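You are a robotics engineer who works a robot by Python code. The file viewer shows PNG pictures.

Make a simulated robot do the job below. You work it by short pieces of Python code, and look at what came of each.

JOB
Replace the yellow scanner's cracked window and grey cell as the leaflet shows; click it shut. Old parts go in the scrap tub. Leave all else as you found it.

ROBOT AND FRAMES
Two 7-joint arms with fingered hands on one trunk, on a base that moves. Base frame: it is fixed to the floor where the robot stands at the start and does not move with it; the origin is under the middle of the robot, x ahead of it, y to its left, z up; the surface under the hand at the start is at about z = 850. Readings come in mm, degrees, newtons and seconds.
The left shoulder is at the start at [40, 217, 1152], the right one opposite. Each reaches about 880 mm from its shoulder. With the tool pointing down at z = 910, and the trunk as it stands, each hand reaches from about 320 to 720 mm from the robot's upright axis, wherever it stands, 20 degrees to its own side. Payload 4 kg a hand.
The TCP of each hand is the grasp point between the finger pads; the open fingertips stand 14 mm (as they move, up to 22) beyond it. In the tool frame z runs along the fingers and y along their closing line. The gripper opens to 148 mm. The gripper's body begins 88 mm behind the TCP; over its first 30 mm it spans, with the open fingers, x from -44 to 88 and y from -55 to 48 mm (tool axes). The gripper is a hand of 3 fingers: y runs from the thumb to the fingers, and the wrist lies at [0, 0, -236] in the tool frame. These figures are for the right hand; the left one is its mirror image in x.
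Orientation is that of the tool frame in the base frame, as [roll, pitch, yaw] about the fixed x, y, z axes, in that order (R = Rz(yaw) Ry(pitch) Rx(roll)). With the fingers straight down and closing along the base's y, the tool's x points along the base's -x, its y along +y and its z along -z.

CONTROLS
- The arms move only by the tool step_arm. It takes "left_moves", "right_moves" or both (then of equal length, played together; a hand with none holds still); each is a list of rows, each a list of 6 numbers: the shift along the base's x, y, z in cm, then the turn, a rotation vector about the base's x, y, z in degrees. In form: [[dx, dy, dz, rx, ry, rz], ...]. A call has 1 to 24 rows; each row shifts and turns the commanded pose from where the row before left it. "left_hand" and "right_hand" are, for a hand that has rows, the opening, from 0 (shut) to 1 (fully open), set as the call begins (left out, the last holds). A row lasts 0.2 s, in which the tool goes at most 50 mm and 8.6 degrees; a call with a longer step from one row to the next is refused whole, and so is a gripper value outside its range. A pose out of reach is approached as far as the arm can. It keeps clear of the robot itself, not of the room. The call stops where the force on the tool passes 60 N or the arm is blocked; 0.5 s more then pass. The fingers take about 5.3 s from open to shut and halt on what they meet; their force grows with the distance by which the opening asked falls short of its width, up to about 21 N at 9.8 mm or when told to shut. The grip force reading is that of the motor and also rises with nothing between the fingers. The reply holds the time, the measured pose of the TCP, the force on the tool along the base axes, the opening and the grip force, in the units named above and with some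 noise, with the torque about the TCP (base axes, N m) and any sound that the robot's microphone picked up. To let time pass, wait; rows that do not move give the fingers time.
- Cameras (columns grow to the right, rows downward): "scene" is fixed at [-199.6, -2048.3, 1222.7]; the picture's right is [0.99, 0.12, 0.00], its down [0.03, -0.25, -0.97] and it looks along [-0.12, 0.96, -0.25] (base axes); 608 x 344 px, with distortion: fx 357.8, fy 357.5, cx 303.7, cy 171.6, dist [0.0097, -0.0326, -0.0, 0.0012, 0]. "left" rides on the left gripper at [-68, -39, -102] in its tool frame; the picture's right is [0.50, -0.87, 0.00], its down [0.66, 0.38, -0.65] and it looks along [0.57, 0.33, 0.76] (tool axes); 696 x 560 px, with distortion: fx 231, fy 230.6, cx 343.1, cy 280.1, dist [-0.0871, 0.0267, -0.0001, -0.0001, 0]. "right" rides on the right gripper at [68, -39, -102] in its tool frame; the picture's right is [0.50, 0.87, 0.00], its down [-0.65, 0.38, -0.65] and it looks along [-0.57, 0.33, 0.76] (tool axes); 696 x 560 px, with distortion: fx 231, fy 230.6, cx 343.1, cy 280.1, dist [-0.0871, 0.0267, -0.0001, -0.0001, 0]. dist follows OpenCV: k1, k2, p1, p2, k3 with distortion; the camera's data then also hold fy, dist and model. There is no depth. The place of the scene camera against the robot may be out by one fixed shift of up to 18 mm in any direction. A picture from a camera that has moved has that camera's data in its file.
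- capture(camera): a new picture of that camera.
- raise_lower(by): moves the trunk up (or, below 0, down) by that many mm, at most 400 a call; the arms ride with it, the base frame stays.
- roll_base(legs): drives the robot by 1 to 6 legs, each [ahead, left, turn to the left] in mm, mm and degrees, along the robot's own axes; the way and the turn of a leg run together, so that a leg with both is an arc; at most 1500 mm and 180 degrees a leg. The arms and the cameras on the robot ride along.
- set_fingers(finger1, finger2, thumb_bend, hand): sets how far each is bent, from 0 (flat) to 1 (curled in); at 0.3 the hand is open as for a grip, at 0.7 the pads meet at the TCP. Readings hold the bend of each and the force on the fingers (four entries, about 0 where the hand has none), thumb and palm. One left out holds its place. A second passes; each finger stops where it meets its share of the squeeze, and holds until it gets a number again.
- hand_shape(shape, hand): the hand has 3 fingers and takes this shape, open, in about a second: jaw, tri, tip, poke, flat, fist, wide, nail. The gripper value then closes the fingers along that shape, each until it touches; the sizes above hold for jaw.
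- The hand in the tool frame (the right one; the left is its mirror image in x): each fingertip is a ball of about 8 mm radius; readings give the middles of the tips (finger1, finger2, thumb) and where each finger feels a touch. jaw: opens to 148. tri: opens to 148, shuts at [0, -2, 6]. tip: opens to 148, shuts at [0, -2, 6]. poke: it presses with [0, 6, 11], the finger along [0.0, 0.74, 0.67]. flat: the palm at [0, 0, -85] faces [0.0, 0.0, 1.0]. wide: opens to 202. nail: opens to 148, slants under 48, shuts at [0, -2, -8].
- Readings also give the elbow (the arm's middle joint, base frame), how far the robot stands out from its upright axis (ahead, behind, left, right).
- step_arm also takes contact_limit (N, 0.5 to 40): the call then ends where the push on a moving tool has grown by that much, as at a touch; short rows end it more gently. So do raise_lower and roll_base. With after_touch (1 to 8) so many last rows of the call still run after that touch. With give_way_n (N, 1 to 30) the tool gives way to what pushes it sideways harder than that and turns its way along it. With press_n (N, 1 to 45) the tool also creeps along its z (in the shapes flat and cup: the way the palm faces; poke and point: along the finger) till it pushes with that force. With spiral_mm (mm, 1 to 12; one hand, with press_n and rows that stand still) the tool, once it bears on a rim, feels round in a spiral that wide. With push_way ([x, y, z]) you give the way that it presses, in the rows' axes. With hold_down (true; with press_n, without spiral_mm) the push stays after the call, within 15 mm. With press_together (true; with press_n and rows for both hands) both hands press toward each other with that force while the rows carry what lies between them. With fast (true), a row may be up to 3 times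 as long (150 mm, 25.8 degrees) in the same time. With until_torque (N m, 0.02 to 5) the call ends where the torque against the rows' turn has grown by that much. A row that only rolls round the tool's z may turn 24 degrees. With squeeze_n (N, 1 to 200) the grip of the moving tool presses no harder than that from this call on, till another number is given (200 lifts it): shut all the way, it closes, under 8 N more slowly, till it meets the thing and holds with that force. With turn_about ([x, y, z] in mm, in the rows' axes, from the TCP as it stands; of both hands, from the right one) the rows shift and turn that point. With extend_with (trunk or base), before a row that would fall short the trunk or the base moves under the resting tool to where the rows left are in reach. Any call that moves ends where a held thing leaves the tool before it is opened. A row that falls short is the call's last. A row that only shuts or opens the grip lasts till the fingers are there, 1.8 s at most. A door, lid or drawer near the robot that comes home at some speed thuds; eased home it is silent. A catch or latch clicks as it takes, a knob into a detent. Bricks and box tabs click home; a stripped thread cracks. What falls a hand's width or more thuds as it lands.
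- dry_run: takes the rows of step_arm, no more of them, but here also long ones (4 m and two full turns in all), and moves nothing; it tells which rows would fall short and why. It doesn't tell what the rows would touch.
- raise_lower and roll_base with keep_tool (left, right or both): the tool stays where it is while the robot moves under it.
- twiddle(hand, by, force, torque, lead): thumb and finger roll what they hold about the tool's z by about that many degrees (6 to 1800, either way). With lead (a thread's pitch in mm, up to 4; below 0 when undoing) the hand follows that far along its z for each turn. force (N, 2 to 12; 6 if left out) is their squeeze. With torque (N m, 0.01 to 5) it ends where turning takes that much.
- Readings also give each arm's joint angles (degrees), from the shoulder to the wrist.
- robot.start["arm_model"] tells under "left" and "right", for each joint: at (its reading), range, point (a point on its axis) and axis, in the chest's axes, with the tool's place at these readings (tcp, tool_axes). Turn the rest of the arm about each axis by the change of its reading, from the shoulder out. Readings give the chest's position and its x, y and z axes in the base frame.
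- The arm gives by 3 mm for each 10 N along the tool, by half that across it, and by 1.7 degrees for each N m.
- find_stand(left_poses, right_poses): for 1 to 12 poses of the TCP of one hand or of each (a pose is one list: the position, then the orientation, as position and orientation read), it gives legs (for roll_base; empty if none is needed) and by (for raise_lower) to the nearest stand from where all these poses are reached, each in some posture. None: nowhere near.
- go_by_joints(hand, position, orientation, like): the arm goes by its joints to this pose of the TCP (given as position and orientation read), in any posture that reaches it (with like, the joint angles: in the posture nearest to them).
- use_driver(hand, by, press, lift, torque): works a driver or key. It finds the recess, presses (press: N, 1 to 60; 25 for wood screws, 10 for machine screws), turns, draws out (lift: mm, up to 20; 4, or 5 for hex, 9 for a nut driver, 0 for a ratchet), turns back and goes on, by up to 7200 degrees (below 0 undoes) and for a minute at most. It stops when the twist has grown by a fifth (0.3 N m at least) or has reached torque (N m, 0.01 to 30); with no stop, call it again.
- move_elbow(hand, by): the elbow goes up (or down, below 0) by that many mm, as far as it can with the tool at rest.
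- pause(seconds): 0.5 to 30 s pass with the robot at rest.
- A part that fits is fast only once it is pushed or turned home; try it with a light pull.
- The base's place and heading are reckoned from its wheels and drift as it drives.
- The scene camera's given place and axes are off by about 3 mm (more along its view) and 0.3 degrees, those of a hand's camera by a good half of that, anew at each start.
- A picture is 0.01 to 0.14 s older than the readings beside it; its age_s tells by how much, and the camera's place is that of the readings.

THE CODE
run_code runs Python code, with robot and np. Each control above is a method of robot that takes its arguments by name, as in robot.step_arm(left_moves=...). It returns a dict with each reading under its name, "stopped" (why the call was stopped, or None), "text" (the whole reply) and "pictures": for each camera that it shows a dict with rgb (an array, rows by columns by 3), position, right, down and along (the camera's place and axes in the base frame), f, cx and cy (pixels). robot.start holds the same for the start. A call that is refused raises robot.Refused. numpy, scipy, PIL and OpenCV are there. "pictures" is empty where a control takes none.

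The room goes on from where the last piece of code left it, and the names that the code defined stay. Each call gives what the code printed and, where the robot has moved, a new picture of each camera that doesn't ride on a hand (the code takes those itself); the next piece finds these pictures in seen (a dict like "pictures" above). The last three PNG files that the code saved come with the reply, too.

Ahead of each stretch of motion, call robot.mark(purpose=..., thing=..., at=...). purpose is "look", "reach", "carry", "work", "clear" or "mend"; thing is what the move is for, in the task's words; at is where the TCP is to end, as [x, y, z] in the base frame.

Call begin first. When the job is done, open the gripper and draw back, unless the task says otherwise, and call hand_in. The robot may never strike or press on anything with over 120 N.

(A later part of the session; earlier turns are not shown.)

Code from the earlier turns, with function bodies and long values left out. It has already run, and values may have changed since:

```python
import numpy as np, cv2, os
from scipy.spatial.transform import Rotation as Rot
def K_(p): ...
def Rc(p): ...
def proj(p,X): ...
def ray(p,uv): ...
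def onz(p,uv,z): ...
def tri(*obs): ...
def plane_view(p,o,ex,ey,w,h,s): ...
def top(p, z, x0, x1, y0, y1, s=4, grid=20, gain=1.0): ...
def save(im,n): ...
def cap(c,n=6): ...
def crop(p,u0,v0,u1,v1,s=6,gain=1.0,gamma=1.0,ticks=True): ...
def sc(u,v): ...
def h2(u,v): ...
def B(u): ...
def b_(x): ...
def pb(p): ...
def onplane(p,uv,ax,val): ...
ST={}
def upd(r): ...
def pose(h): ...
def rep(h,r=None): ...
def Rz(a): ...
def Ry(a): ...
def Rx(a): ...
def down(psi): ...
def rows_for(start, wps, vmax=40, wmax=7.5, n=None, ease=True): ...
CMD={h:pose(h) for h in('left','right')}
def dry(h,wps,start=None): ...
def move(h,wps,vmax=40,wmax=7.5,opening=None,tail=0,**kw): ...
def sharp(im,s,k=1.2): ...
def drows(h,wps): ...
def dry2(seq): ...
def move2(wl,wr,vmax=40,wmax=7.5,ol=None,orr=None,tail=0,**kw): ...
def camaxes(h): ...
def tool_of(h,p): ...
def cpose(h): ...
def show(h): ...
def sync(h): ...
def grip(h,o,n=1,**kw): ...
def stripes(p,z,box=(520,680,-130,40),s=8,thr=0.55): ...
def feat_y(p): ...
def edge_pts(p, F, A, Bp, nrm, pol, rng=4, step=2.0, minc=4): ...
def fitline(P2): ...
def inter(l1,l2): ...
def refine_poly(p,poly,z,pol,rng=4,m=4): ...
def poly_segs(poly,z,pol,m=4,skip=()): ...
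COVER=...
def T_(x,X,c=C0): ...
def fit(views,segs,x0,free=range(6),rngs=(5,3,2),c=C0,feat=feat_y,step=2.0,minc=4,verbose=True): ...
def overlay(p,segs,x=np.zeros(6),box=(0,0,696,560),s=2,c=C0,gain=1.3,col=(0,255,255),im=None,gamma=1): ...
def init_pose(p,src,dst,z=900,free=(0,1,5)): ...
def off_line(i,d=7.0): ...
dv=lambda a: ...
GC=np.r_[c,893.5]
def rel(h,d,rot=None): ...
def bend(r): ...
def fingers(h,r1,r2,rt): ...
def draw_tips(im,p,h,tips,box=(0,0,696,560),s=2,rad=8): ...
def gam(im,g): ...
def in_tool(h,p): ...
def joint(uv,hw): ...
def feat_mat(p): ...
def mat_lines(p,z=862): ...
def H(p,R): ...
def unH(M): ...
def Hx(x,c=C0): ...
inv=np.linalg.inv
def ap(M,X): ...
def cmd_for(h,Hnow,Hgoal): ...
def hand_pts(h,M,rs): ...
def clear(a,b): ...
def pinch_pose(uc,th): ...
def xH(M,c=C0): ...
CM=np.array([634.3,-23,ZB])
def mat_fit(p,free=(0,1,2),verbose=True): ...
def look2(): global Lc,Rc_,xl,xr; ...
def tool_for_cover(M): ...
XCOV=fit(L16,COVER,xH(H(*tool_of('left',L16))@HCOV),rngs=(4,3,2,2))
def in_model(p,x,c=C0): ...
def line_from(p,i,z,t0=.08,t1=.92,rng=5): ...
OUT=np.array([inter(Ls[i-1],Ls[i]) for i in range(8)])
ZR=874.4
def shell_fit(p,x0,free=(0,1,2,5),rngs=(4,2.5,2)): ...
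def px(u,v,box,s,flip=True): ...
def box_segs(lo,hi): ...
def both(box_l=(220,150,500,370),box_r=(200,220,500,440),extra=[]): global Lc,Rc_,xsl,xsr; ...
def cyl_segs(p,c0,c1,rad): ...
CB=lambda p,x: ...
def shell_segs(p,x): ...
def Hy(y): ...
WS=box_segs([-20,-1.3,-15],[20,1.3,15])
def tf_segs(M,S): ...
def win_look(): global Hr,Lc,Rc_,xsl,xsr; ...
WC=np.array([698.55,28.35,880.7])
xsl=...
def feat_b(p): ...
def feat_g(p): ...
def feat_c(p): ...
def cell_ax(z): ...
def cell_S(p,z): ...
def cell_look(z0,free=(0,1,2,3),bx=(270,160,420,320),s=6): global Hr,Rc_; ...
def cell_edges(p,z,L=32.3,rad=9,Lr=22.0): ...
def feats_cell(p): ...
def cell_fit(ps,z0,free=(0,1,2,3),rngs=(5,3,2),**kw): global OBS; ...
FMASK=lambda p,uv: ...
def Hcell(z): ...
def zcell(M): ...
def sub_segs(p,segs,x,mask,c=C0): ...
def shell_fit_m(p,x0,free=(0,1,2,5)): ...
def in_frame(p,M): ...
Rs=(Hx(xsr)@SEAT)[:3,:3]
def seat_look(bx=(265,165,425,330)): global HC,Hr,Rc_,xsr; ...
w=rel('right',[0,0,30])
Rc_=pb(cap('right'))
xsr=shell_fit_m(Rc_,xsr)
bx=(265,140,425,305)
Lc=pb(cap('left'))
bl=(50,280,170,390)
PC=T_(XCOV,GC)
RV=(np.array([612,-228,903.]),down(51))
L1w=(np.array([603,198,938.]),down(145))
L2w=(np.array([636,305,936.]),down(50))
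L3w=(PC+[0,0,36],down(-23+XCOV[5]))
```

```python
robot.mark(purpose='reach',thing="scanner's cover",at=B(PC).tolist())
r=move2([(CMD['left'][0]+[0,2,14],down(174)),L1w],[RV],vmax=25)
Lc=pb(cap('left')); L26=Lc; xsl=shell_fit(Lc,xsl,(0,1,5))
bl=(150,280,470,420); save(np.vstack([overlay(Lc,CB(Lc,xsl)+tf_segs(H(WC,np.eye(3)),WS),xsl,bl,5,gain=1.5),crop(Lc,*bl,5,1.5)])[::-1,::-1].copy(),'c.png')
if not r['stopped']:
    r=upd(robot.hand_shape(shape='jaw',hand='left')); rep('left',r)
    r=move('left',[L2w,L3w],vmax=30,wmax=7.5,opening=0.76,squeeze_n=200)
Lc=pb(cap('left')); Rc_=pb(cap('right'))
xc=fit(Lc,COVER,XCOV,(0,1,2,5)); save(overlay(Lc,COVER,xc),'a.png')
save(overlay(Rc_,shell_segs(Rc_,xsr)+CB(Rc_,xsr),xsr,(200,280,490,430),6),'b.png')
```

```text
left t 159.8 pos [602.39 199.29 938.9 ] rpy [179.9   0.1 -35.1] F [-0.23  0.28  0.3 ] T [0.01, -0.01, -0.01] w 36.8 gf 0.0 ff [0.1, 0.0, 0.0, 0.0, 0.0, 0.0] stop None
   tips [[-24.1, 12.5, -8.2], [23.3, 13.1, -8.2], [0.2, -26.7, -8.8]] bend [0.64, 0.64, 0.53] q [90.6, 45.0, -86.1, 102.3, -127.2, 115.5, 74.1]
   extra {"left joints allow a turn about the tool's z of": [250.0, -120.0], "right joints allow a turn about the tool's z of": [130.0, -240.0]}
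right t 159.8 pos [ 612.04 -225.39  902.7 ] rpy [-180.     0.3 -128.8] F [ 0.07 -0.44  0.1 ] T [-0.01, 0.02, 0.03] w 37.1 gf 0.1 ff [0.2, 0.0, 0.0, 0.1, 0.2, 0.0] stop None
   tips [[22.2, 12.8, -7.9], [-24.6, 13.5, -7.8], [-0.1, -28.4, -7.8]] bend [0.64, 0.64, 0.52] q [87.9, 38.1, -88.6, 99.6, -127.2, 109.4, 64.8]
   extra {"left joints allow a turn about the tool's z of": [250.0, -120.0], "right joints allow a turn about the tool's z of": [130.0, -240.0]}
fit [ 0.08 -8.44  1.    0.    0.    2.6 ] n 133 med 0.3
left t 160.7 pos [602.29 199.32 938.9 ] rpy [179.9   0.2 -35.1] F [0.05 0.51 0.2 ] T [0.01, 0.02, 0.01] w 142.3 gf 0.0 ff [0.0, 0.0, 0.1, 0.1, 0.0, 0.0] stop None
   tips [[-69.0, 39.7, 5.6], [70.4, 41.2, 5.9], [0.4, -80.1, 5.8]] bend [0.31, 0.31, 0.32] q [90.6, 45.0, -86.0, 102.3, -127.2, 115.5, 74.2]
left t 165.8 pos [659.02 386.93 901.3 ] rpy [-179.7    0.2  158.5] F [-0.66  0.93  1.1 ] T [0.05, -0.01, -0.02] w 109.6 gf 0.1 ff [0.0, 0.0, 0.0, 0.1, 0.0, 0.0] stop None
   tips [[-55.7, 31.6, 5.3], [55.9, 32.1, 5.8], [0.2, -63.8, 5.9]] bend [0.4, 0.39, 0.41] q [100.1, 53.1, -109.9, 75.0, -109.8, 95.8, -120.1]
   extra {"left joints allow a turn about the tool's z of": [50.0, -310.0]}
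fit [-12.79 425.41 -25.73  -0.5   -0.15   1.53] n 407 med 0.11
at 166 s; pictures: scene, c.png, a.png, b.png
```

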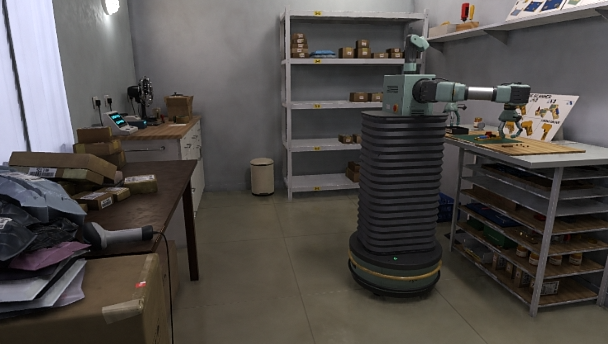

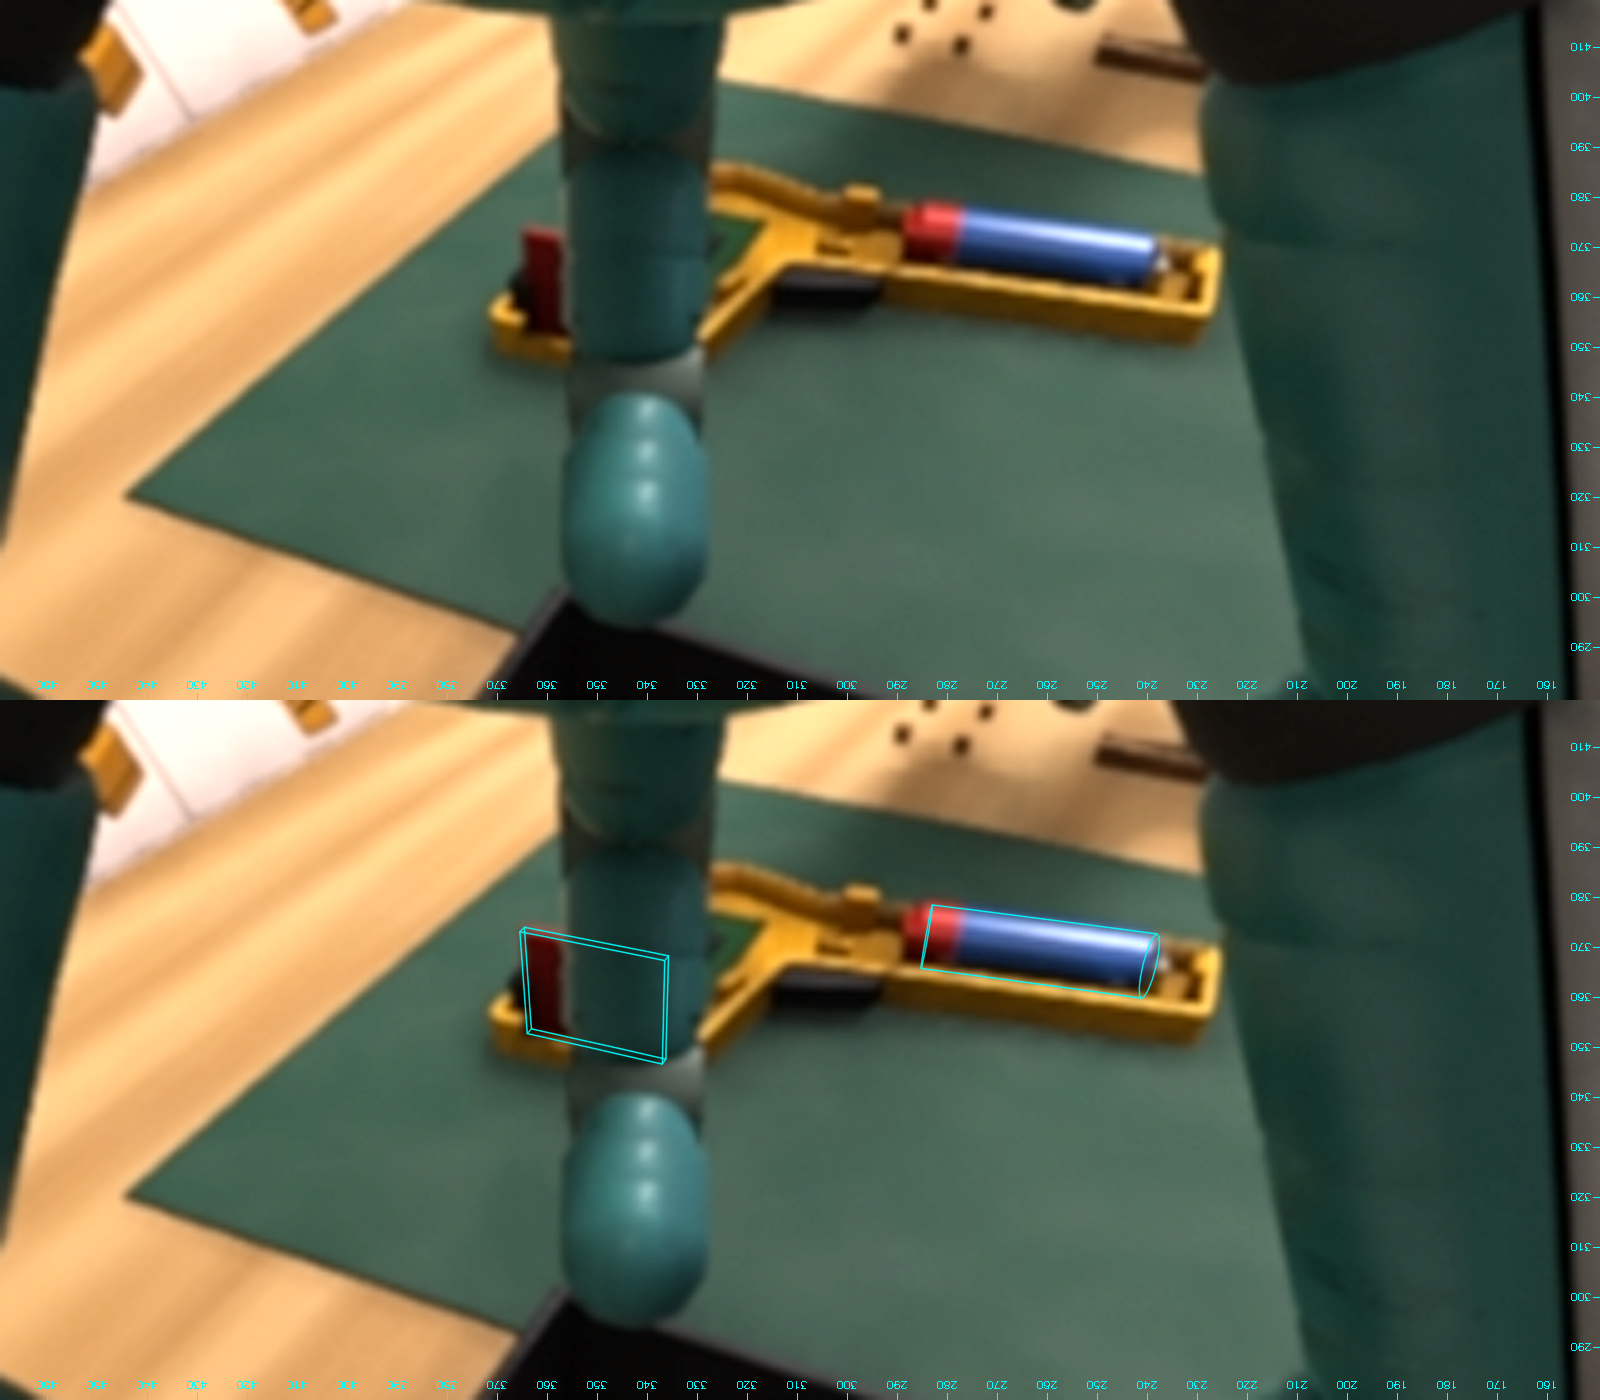

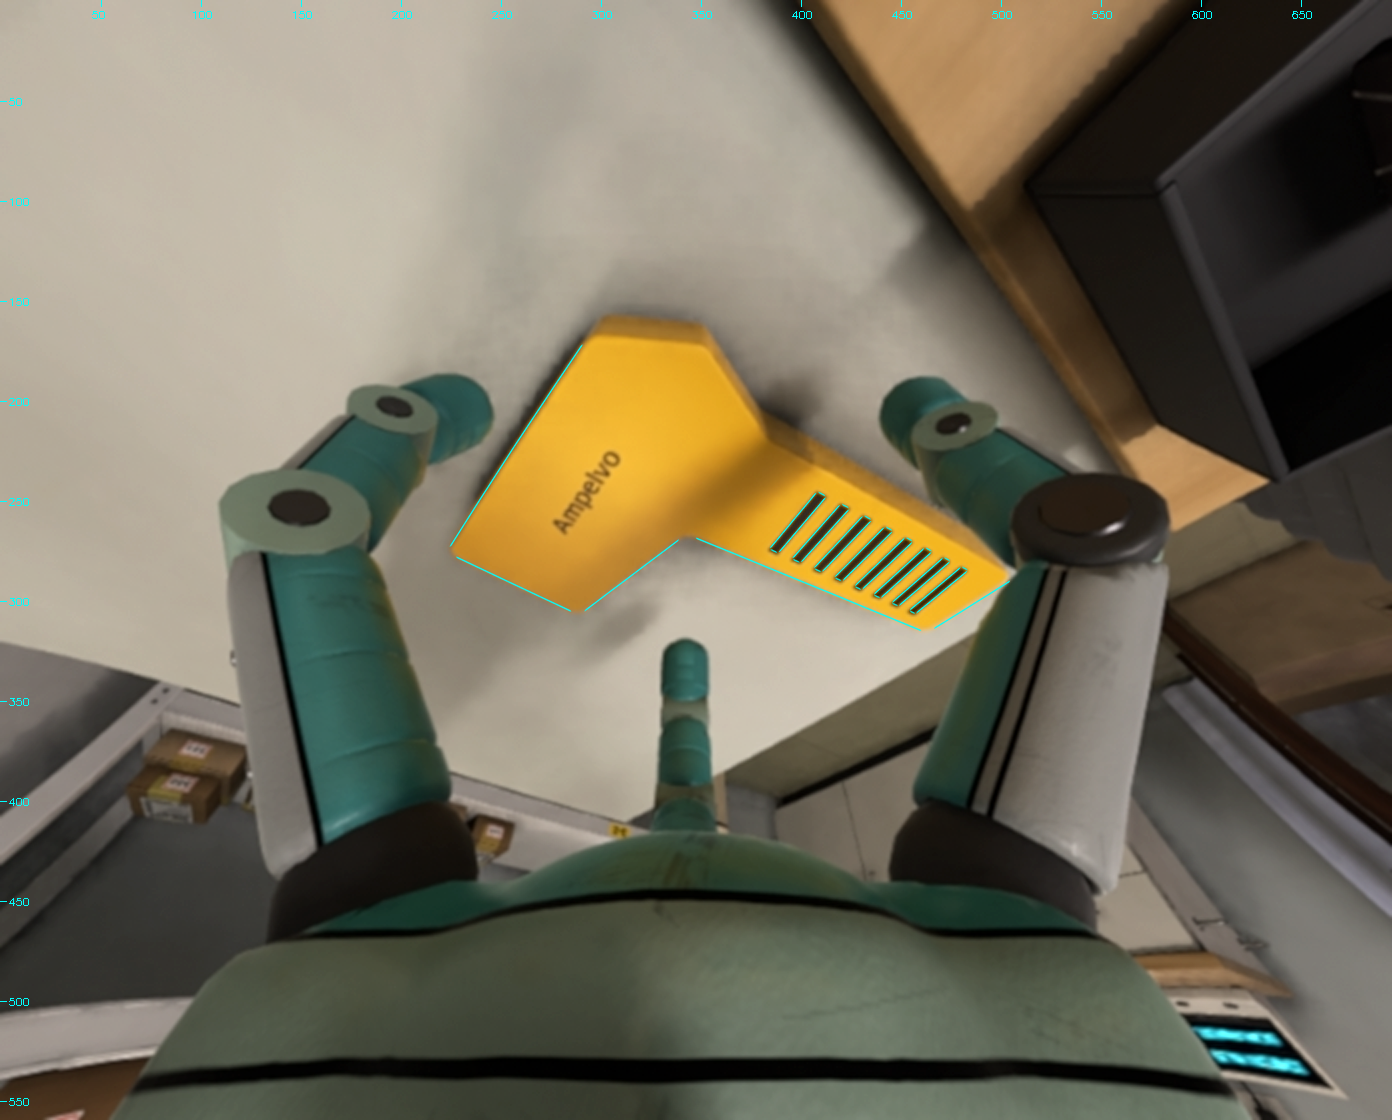

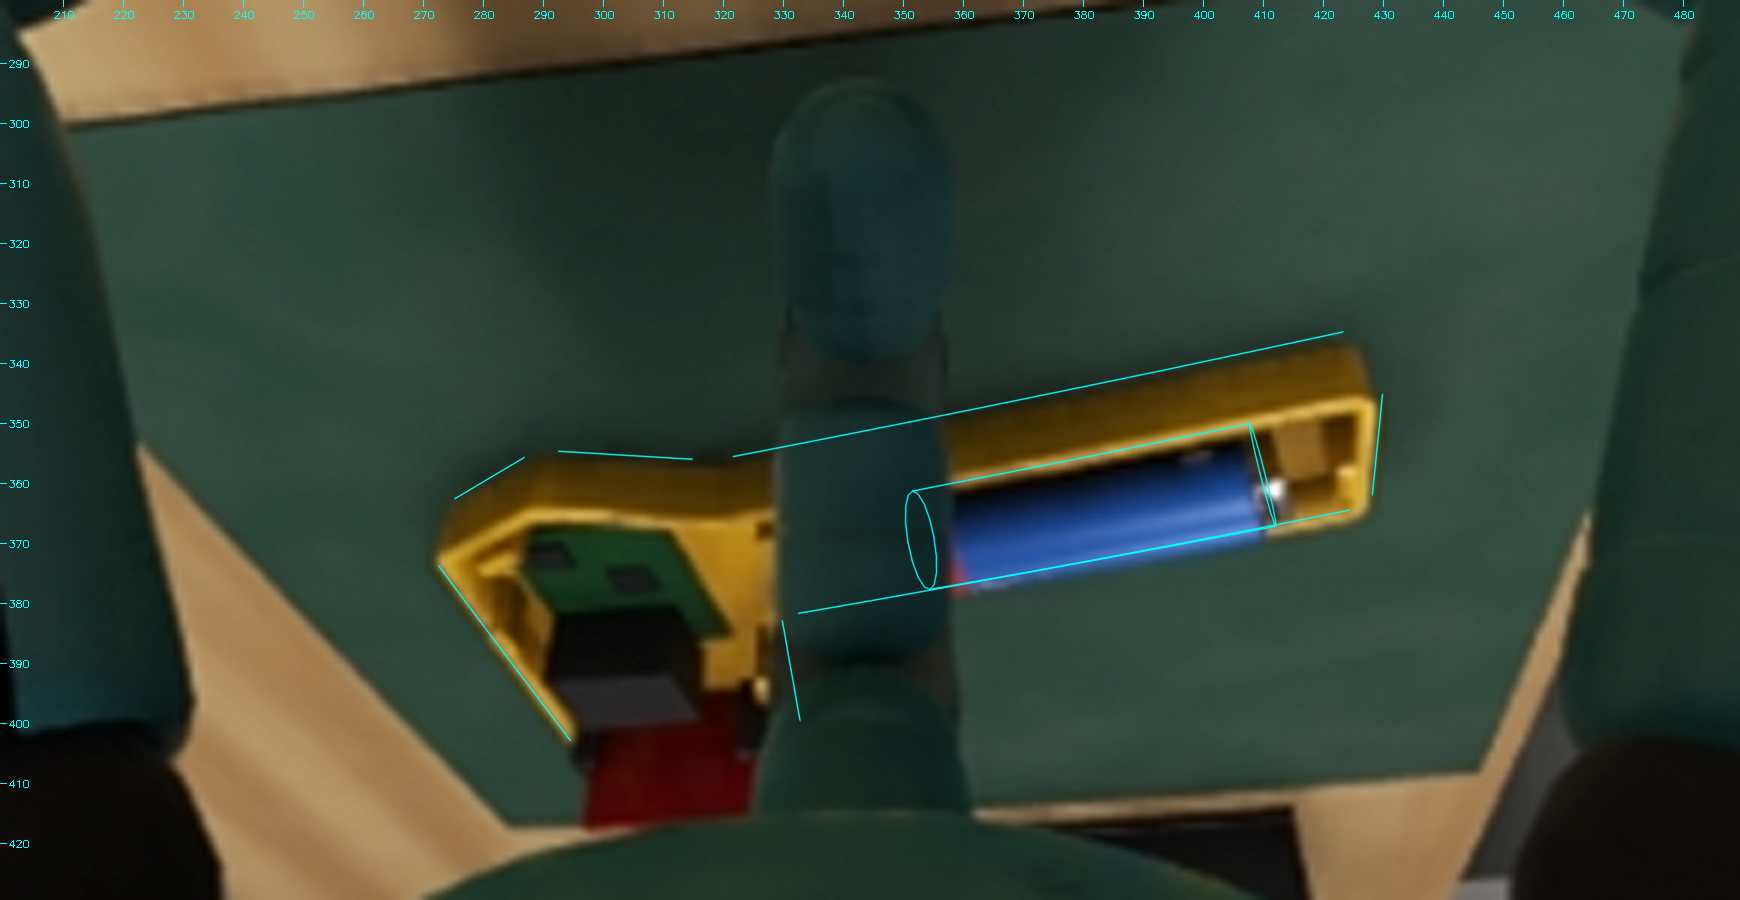

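```python
R27=Rc_
Hl=H(*tool_of('left',Lc)); G=H(T_(xc,GC),down(-23+xc[5]))
r=move('left',[cmd_for('left',Hl,G)],vmax=5,contact_limit=4,tail=1)
Lc=pb(cap('left')); xc=fit(Lc,COVER,xc); Hl=H(*tool_of('left',Lc))
Mt=inv(Hx(xc))@Hl; print('TCP in cover',Mt[:3,3]-GC,Rot.from_matrix(Mt[:3,:3]@down(-23).T).as_euler('xyz',degrees=True))
save(overlay(Lc,COVER,xc),'a.png')
```

```text
left t 167.9 pos [659.73 382.74 868.  ] rpy [179.8   0.1 158.5] F [0.53 0.36 0.2 ] T [0.03, -0.01, 0.0] w 109.6 gf 0.1 ff [0.0, 0.0, 0.1, 0.0, 0.0, 0.0] stop None
   tips [[-55.7, 31.6, 5.3], [55.9, 32.1, 5.8], [0.2, -63.8, 5.9]] bend [0.4, 0.39, 0.41] q [95.9, 52.5, -109.2, 75.0, -110.1, 91.5, -117.2]
   extra {"left joints allow a turn about the tool's z of": [50.0, -310.0]}
fit [-14.09 425.24 -24.58  -0.48  -0.17   1.45] n 373 med 0.13
TCP in cover [-0.07 -1.14  0.24] [0.59 0.08 0.11]
at 168 s; pictures: scene, a.png
```

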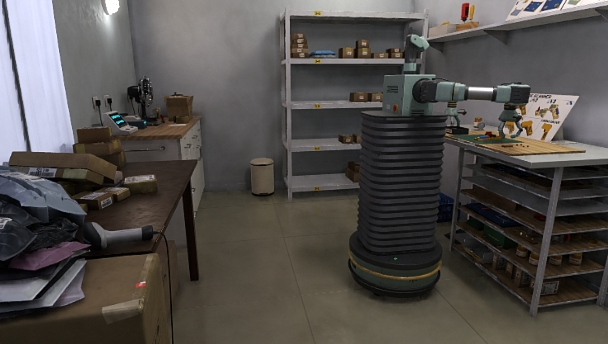

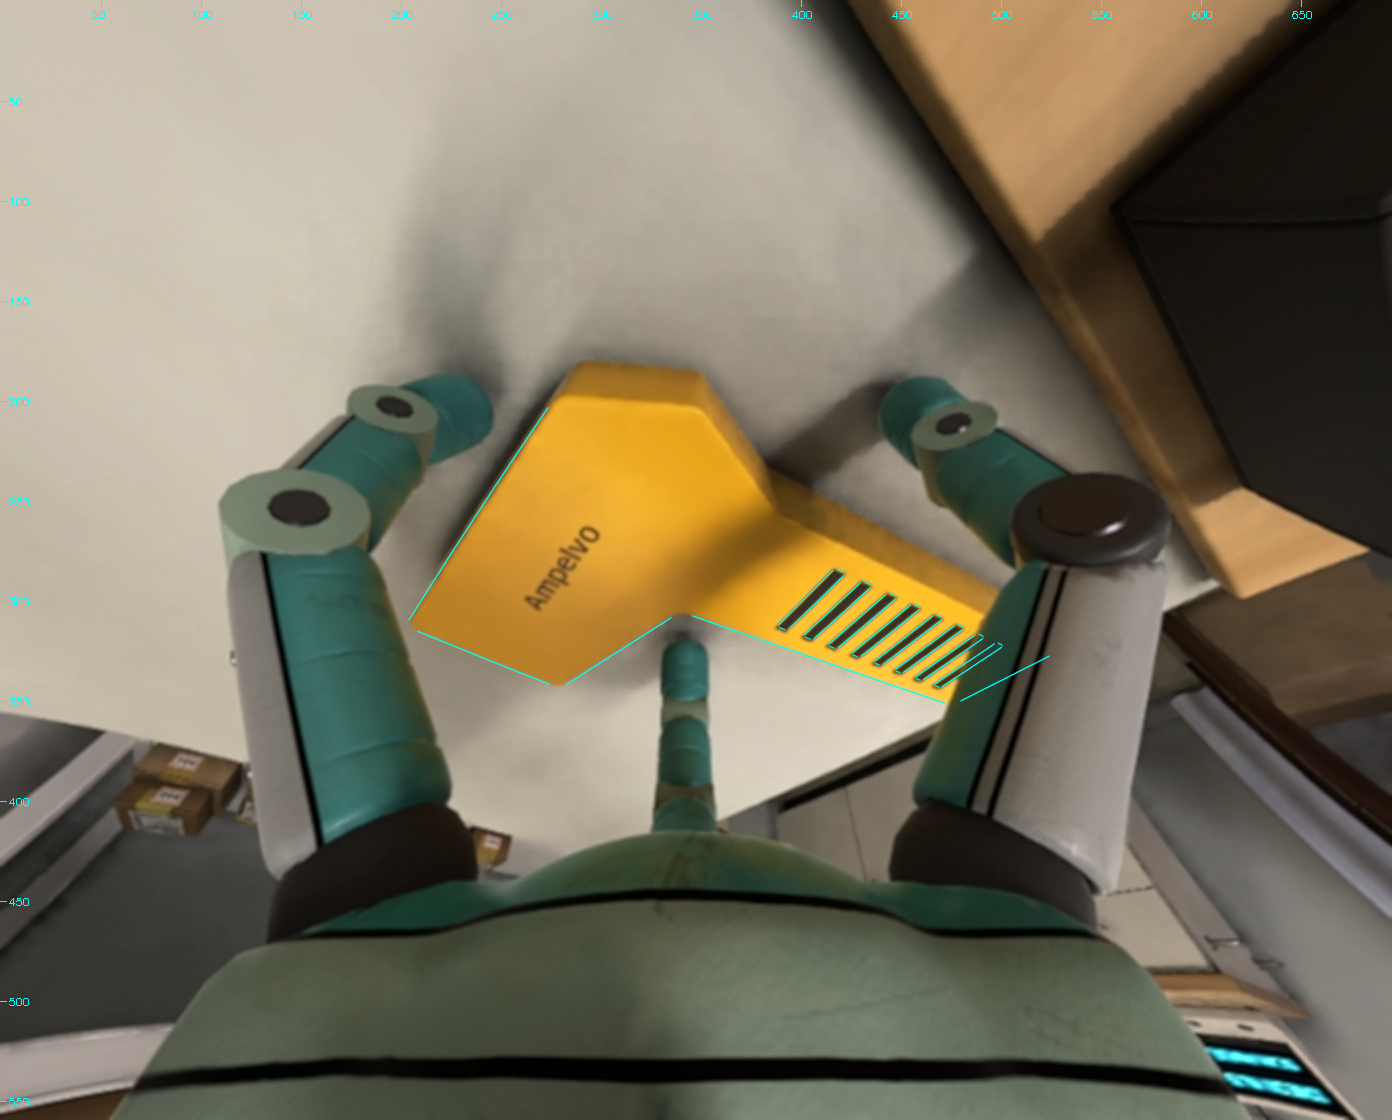

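```python
r=fingers('left',59.5,37,38.5); r=fingers('left',51.5,27,27.5)
Lc=pb(cap('left')); xc=fit(Lc,COVER,xc); Hl=H(*tool_of('left',Lc)); HCOV=inv(Hl)@Hx(xc)
Mt=inv(Hx(xc))@Hl; print('TCP in cover',Mt[:3,3]-GC,Rot.from_matrix(Mt[:3,:3]@down(-23).T).as_euler('xyz',degrees=True))
ff=ST['left_finger forces']
if min(ff[0],ff[1],ff[4])>4:
    robot.mark(purpose='carry',thing="scanner's cover",at=B(T_(xsl,GC)).tolist())
    r=move('left',[rel('left',[0,0,30]),rel('left',[3,-25,72])],vmax=12)
    Lc=pb(cap('left')); Hl=H(*tool_of('left',Lc)); xc=fit(Lc,COVER,xH(Hl@HCOV)); HCOV=inv(Hl)@Hx(xc)
    Mt=inv(Hx(xc))@Hl; print('TCP in cover',Mt[:3,3]-GC,Rot.from_matrix(Mt[:3,:3]@down(-23).T).as_euler('xyz',degrees=True))
save(overlay(Lc,COVER,xc),'a.png')
```

```text
left t 168.8 pos [659.57 382.89 867.9 ] rpy [179.8   0.  158.5] F [-0.7   0.11  0.1 ] T [-0.02, 0.06, 0.01] w 70.9 gf 0.1 ff [0.0, 0.1, 0.1, 0.1, 0.1, 0.0] stop None
   tips [[-51.0, 29.7, 5.6], [32.7, 19.5, 6.2], [-0.2, -38.6, 5.2]] bend [0.42, 0.54, 0.53] q [95.9, 52.5, -109.2, 75.0, -110.1, 91.5, -117.2]
   extra {'left_mean force': [-0.38, -0.23, 0.07], 'right_mean force': [0.0, 0.16, -0.22]}
left t 170.3 pos [659.7  382.64 867.9 ] rpy [179.9  -0.3 158.5] F [-0.32 -1.05  0.9 ] T [0.06, -0.03, -0.04] w 59.0 gf 15.2 ff [6.9, 10.3, 0.0, 0.1, 12.5, 0.0] stop None
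   tips [[-46.9, 27.4, 5.6], [28.0, 17.8, 6.7], [0.4, -28.8, 5.9]] bend [0.45, 0.56, 0.59] q [95.9, 52.3, -109.3, 74.6, -110.0, 91.8, -117.5]
   extra {'left_mean force': [0.01, -0.43, 0.83], 'left_touch': [[-41.9, 25.9, 6.3], [24.5, 13.4, 6.0], [1.4, -23.8, 6.2]], 'right_mean force': [0.15, 0.06, -0.05]}
fit [-13.42 427.49 -24.89  -0.6   -0.28   1.39] n 303 med 0.16
TCP in cover [-0.95 -3.21  0.08] [0.79 0.48 0.1 ]
left t 172.1 pos [662.34 355.69 940.  ] rpy [180.   -0.2 158.5] F [ 0.08  0.6  -0.9 ] T [-0.01, 0.0, -0.01] w 59.0 gf 14.6 ff [6.7, 10.3, 0.1, 0.0, 12.7, 0.0] stop None
   tips [[-46.7, 28.8, 6.2], [28.0, 17.8, 6.7], [0.4, -28.8, 5.9]] bend [0.45, 0.56, 0.59] q [104.6, 50.7, -110.0, 77.4, -110.4, 100.7, -117.8]
   extra {'left_touch': [[-42.1, 27.1, 5.3], [25.8, 13.8, 7.0], [1.8, -23.9, 6.5]], "left joints allow a turn about the tool's z of": [50.0, -310.0]}
fit [-11.88 402.17  47.41  -1.58  -0.26   1.77] n 296 med 0.11
TCP in cover [-0.59 -3.95  0.53] [ 1.63  0.34 -0.13]
at 172 s; pictures: scene, a.png
```

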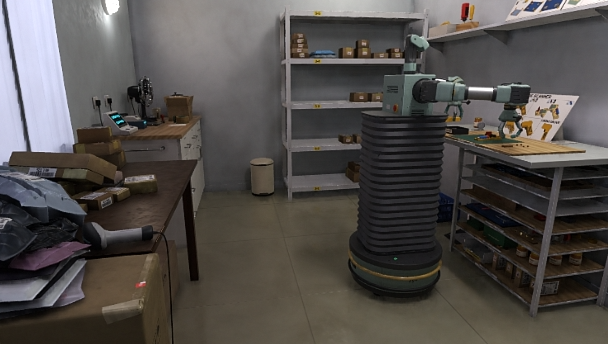

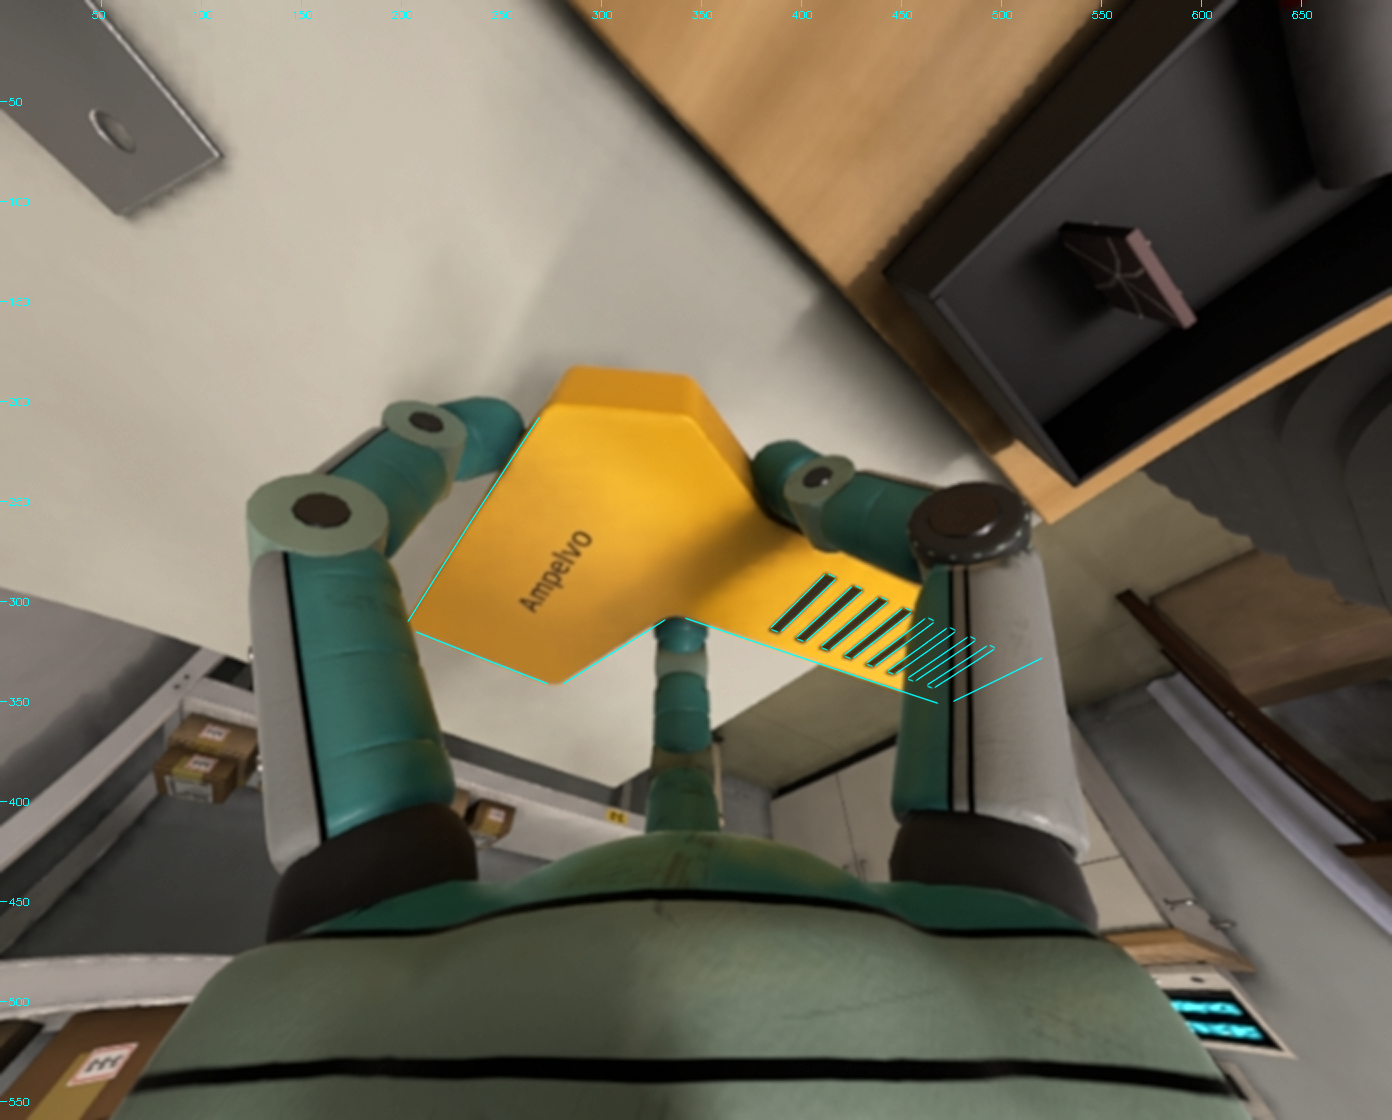

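```python
im=crop(Lc,0,0,696,560,2,1.2)
for dv,dz,col in((0,30,(255,0,0)),(50,45,(0,255,0)),(80,47,(0,255,255)),(110,47,(255,0,255))):
    # shell pose as it would appear, relative to the cover as held now
    Ms=Hx(xc)@inv(H([0,dv,dz],np.eye(3))@Hx(xsl))@Hx(xsl)
    im=overlay(Lc,poly_segs(OUT,ZR,-1),xH(Ms),im=im,col=col)
save(im,'a.png'); print(OUT)
```

```text
[[726.99  38.  ]
 [670.42  38.08]
 [660.24 -22.74]
 [542.32 -43.01]
 [542.24 -85.1 ]
 [662.72 -67.12]
 [694.64 -76.93]
 [721.14 -60.27]]
at 172 s; pictures: a.png
```

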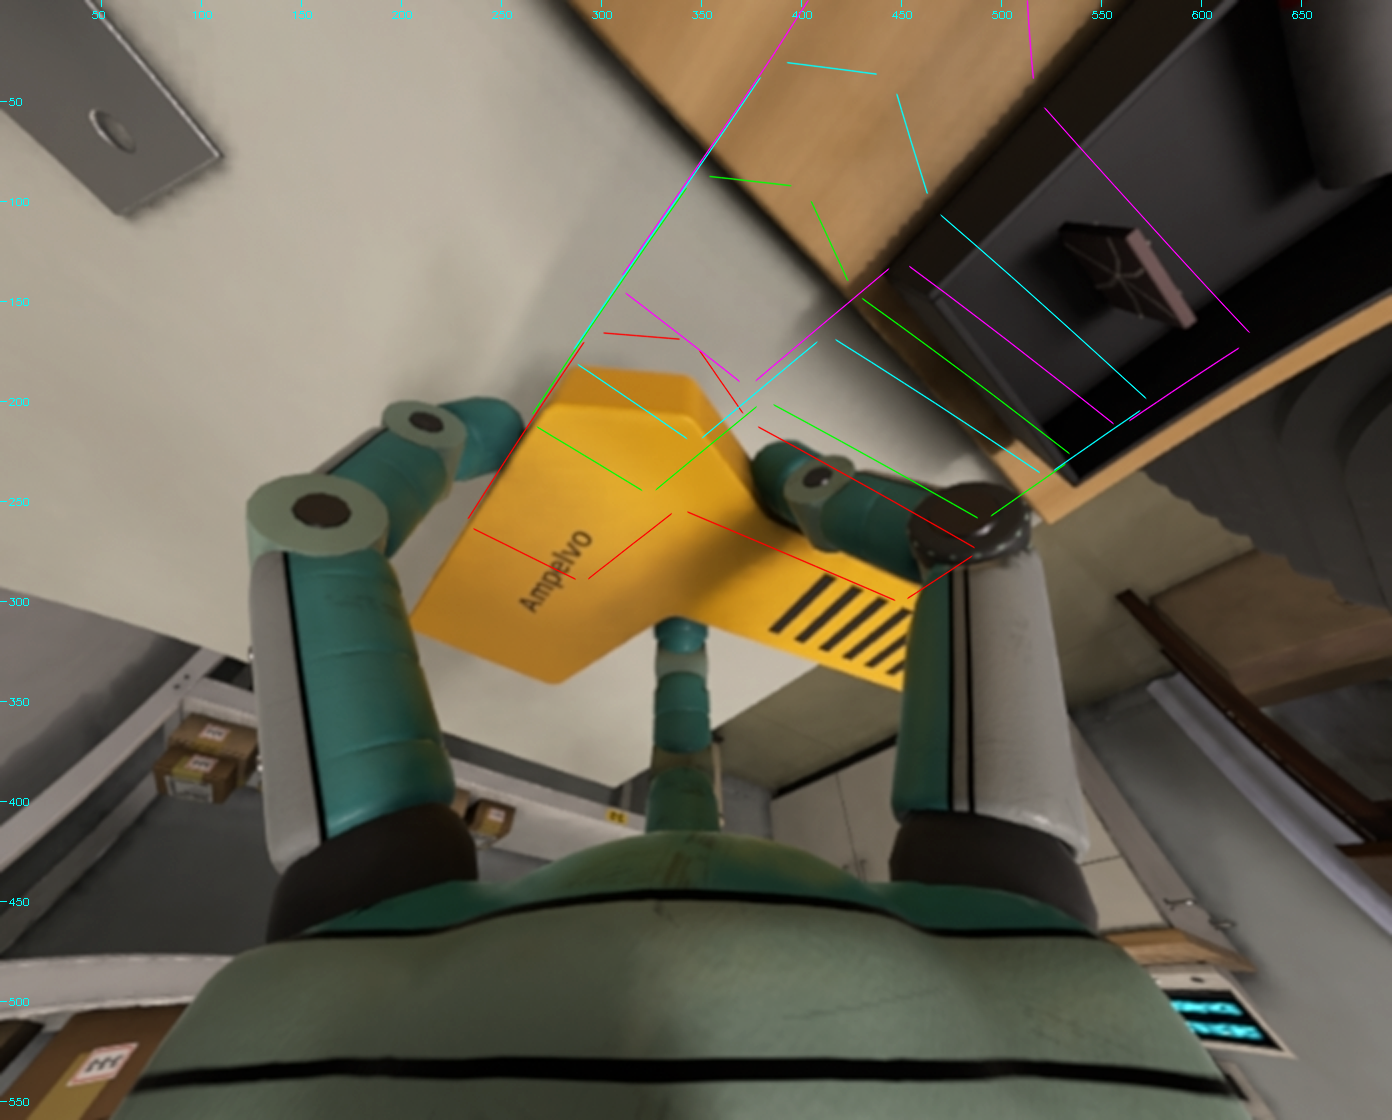

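```python
xsl=np.array([1,-8.5,1,0,0,2.7])
G=H([0,55,42],np.eye(3))@Hx(xsl)@inv(HCOV)
r=move('left',[cmd_for('left',Hl,G)],vmax=25,tail=1)
ML=np.zeros((560,696),np.uint8)
for poly in([(125,440),(120,235),(190,197),(255,194),(267,212),(200,280),(235,440)],[(372,225),(395,216),(470,240),(520,240),(550,440),(440,440),(450,298),(378,268)],[(324,306),(358,306),(362,420),(320,420)]):
    cv2.fillPoly(ML,[np.array(poly,np.int32)],1)
def cover_mask(p,x):
    m=ML.copy(); n=len(OUT)
    U=[proj(p,T_(x,np.c_[OUT,np.full(n,z)])) for z in(ZR,900)]
    for u in U: cv2.fillPoly(m,[u.round().astype(np.int32)],1)
    for i in range(n): cv2.fillPoly(m,[np.array([U[0][i],U[0][(i+1)%n],U[1][(i+1)%n],U[1][i]]).round().astype(np.int32)],1)
    return cv2.dilate(m,np.ones((7,7)))
def cover_look(free=(0,1,2,5)):
    global Lc,Hl,xc,HCOV,xsl,xm
    Lc=pb(cap('left')); Hl=H(*tool_of('left',Lc)); x0=xH(Hl@HCOV)
    xc=fit(Lc,sub_segs(Lc,COVER,x0,ML),x0); HCOV=inv(Hl)@Hx(xc)
    Mt=inv(HCOV); print('TCP in cover',Mt[:3,3]-GC,Rot.from_matrix(Mt[:3,:3]@down(-23).T).as_euler('xyz',degrees=True))
    xm=mat_fit(Lc,range(6)); print('cover rel mat',xH(inv(Hx(xm,CM))@Hx(xc)))
    S=sub_segs(Lc,shell_segs(Lc,xsl),xsl,cover_mask(Lc,xc))
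    if free:
        xsl=fit(Lc,S,xsl,free,(4,2.5,2),minc=6)
        print('shell rel mat',xH(inv(Hx(xm,CM))@Hx(xsl)),'\ncover rel shell',xH(inv(Hx(xsl))@Hx(xc)))
    save(overlay(Lc,S,xsl,im=overlay(Lc,COVER,xc,col=(255,0,255))),'a.png')
cover_look(); xs4=xsl.copy(); cover_look(range(6)); L28=Lc; xs28=xsl.copy(); xm28=xm.copy()
```

```text
left t 176.4 pos [673.63   0.68 934.4 ] rpy [178.6  -1.2 159.6] F [-0.5  -0.27 -0.3 ] T [-0.05, -0.03, 0.01] w 59.0 gf 15.0 ff [6.7, 10.4, 0.0, 0.0, 12.8, 0.0] stop None
   tips [[-46.7, 28.8, 6.2], [28.0, 17.8, 6.7], [0.0, -27.7, 6.1]] bend [0.45, 0.56, 0.59] q [99.3, 10.7, -102.6, 72.0, -110.1, 101.6, -82.1]
   extra {'left_touch': [[-41.8, 27.0, 5.8], [25.0, 13.9, 6.6], [2.3, -23.8, 5.7]], "left joints allow a turn about the tool's z of": [90.0, -280.0]}
fit [-0.02 44.96 42.23  0.44 -0.08  1.99] n 188 med 0.13
TCP in cover [-1.1  -3.11 -0.06] [1.42 0.52 0.56]
mat [ 0.66 -2.66  1.6  -0.16 -0.08  0.05] [40, 75, 61, 79] 0.07
cover rel mat [-0.54 47.4  40.72  0.6  -0.01  1.94]
fit [ 0.58 -6.22  1.22  0.    0.    2.58] n 112 med 0.14
shell rel mat [-0.04 -3.67 -0.43  0.16  0.07  2.53] 
cover rel shell [ 1.71 51.16 41.01  0.44 -0.08 -0.6 ]
fit [ 0.26 44.89 42.48  0.08 -0.16  2.28] n 185 med 0.13
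TCP in cover [-1.44 -3.16 -0.43] [1.77 0.59 0.27]
mat [ 0.66 -2.66  1.6  -0.16 -0.08  0.05] [40, 75, 61, 79] 0.06
cover rel mat [-0.27 47.34 40.98  0.24 -0.09  2.23]
fit [ 0.58 -6.85  1.59  1.24 -0.02  2.56] n 100 med 0.13
shell rel mat [-0.05 -4.29 -0.06  1.4   0.05  2.51] 
cover rel shell [ 2.   52.57 39.76 -1.16 -0.14 -0.27]
at 176 s; pictures: scene, a.png
```

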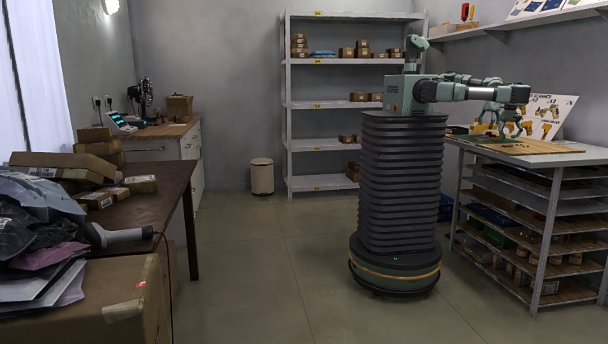

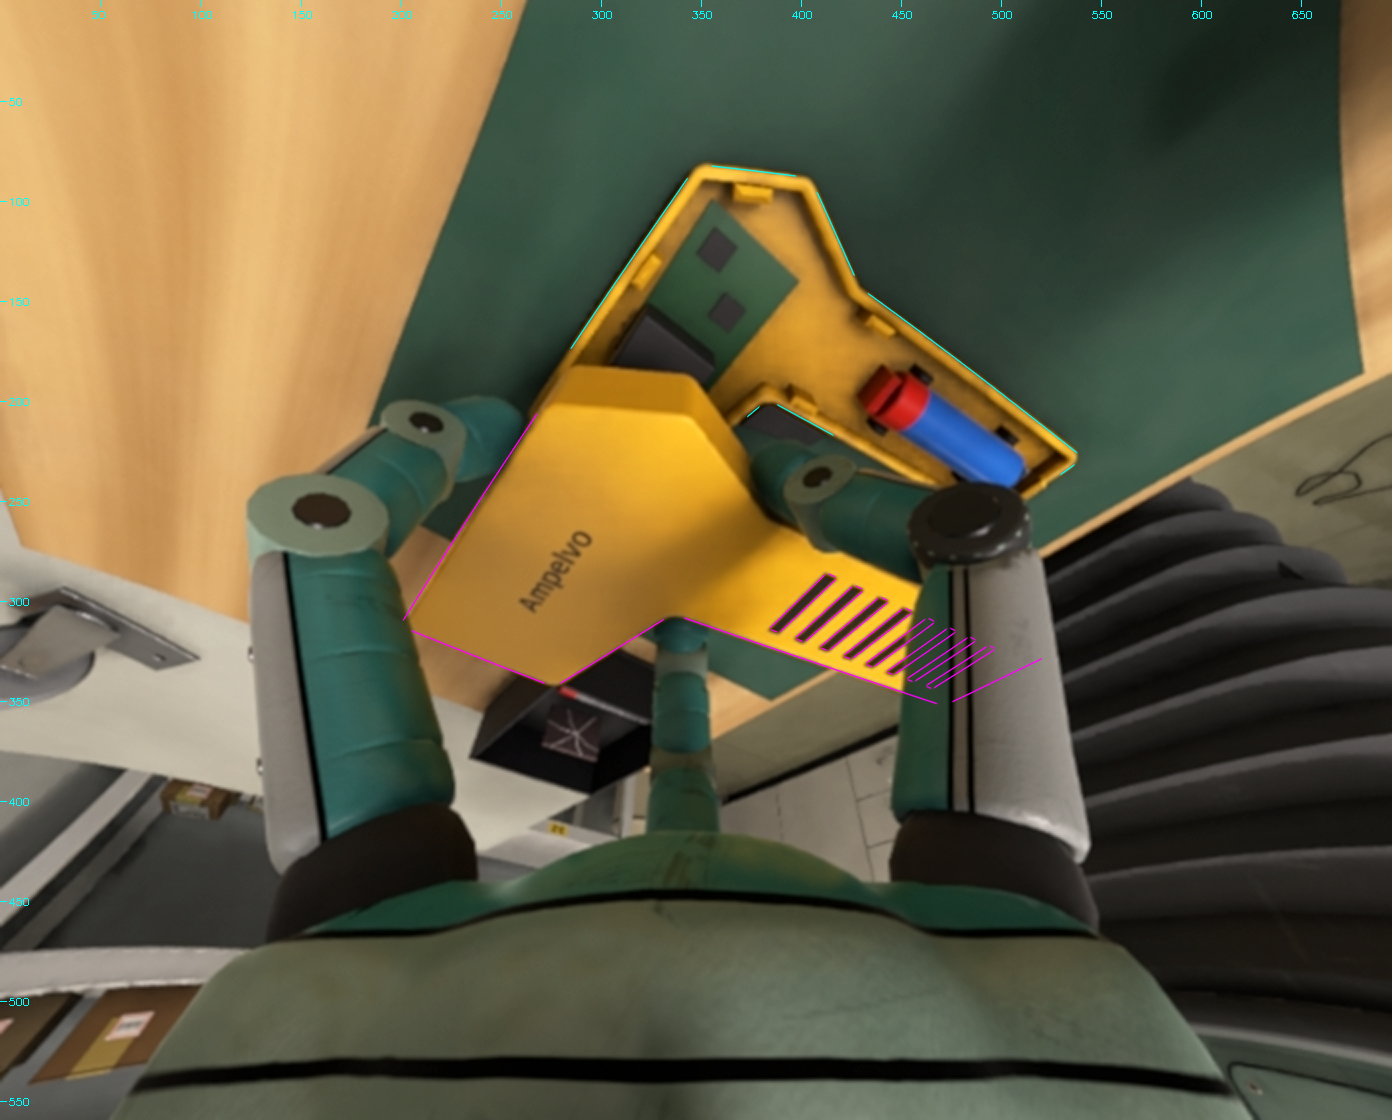

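```python
q=in_frame(Lc,Hx(xm,CM)); x0=np.array([-0.05,-3.7,0,0,0,2.53])
SHM=fit(q,sub_segs(q,shell_segs(q,x0),x0,cover_mask(Lc,xc)),x0,(0,1,5),(3,2),minc=6)
HS=Hx(xm,CM)@Hx(SHM); xsl=xH(HS)
G=H([0,0,27],np.eye(3))@HS@inv(HCOV); w=cmd_for('left',Hl,G)
r=move('left',[(w[0]+[0,8,5],w[1]),w],vmax=10,tail=1,contact_limit=3)
def side_look():
    global Rc_
    Rc_=pb(cap('right',8)); save(crop(Rc_,255,325,445,425,8,1.6,.85)[::-1,::-1].copy(),'b.png')
def off():
    global HS
    HS=Hx(xm,CM)@Hx(SHM); o=xH(inv(HS)@Hx(xc)); print('OFF (by mat)',o); return o
cover_look((0,1,5)); o=off(); side_look()
```

```text
fit [-0.07 -3.59  0.    0.    0.    2.56] n 100 med 0.12
left t 179.2 pos [677.03 -50.13 920.7 ] rpy [178.4  -1.2 159.5] F [ 0.14 -0.57 -0.3 ] T [-0.02, -0.0, -0.01] w 59.0 gf 14.9 ff [6.8, 10.4, 0.0, 0.0, 12.7, 0.0] stop None
   tips [[-46.7, 28.8, 6.2], [28.0, 17.8, 6.7], [0.0, -27.7, 6.1]] bend [0.45, 0.56, 0.59] q [97.6, 3.1, -102.8, 64.3, -109.7, 101.1, -81.8]
   extra {'left_touch': [[-42.4, 26.7, 6.0], [25.1, 14.0, 7.2], [1.9, -23.9, 6.2]], "left joints allow a turn about the tool's z of": [90.0, -270.0]}
fit [ 2.83 -4.1  28.74  0.07 -0.04  2.35] n 186 med 0.12
TCP in cover [-1.43 -3.25 -0.38] [1.78 0.53 0.2 ]
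mat [ 1.04 -2.37  0.44 -0.22 -0.04  0.05] [38, 83, 93, 72] 0.08
cover rel mat [ 1.82 -1.99 28.24  0.29 -0.01  2.3 ]
fit [ 0.02 -7.53  1.65 -0.16 -0.07  3.6 ] n 20 med 0.15
shell rel mat [-1.02 -5.31  1.13  0.06 -0.04  3.54] 
cover rel shell [ 3.06  3.18 27.1   0.23  0.04 -1.25]
OFF (by mat) [ 1.96  1.52 28.24  0.29 -0.01 -0.26]
at 179 s; pictures: scene, a.png, b.png
```

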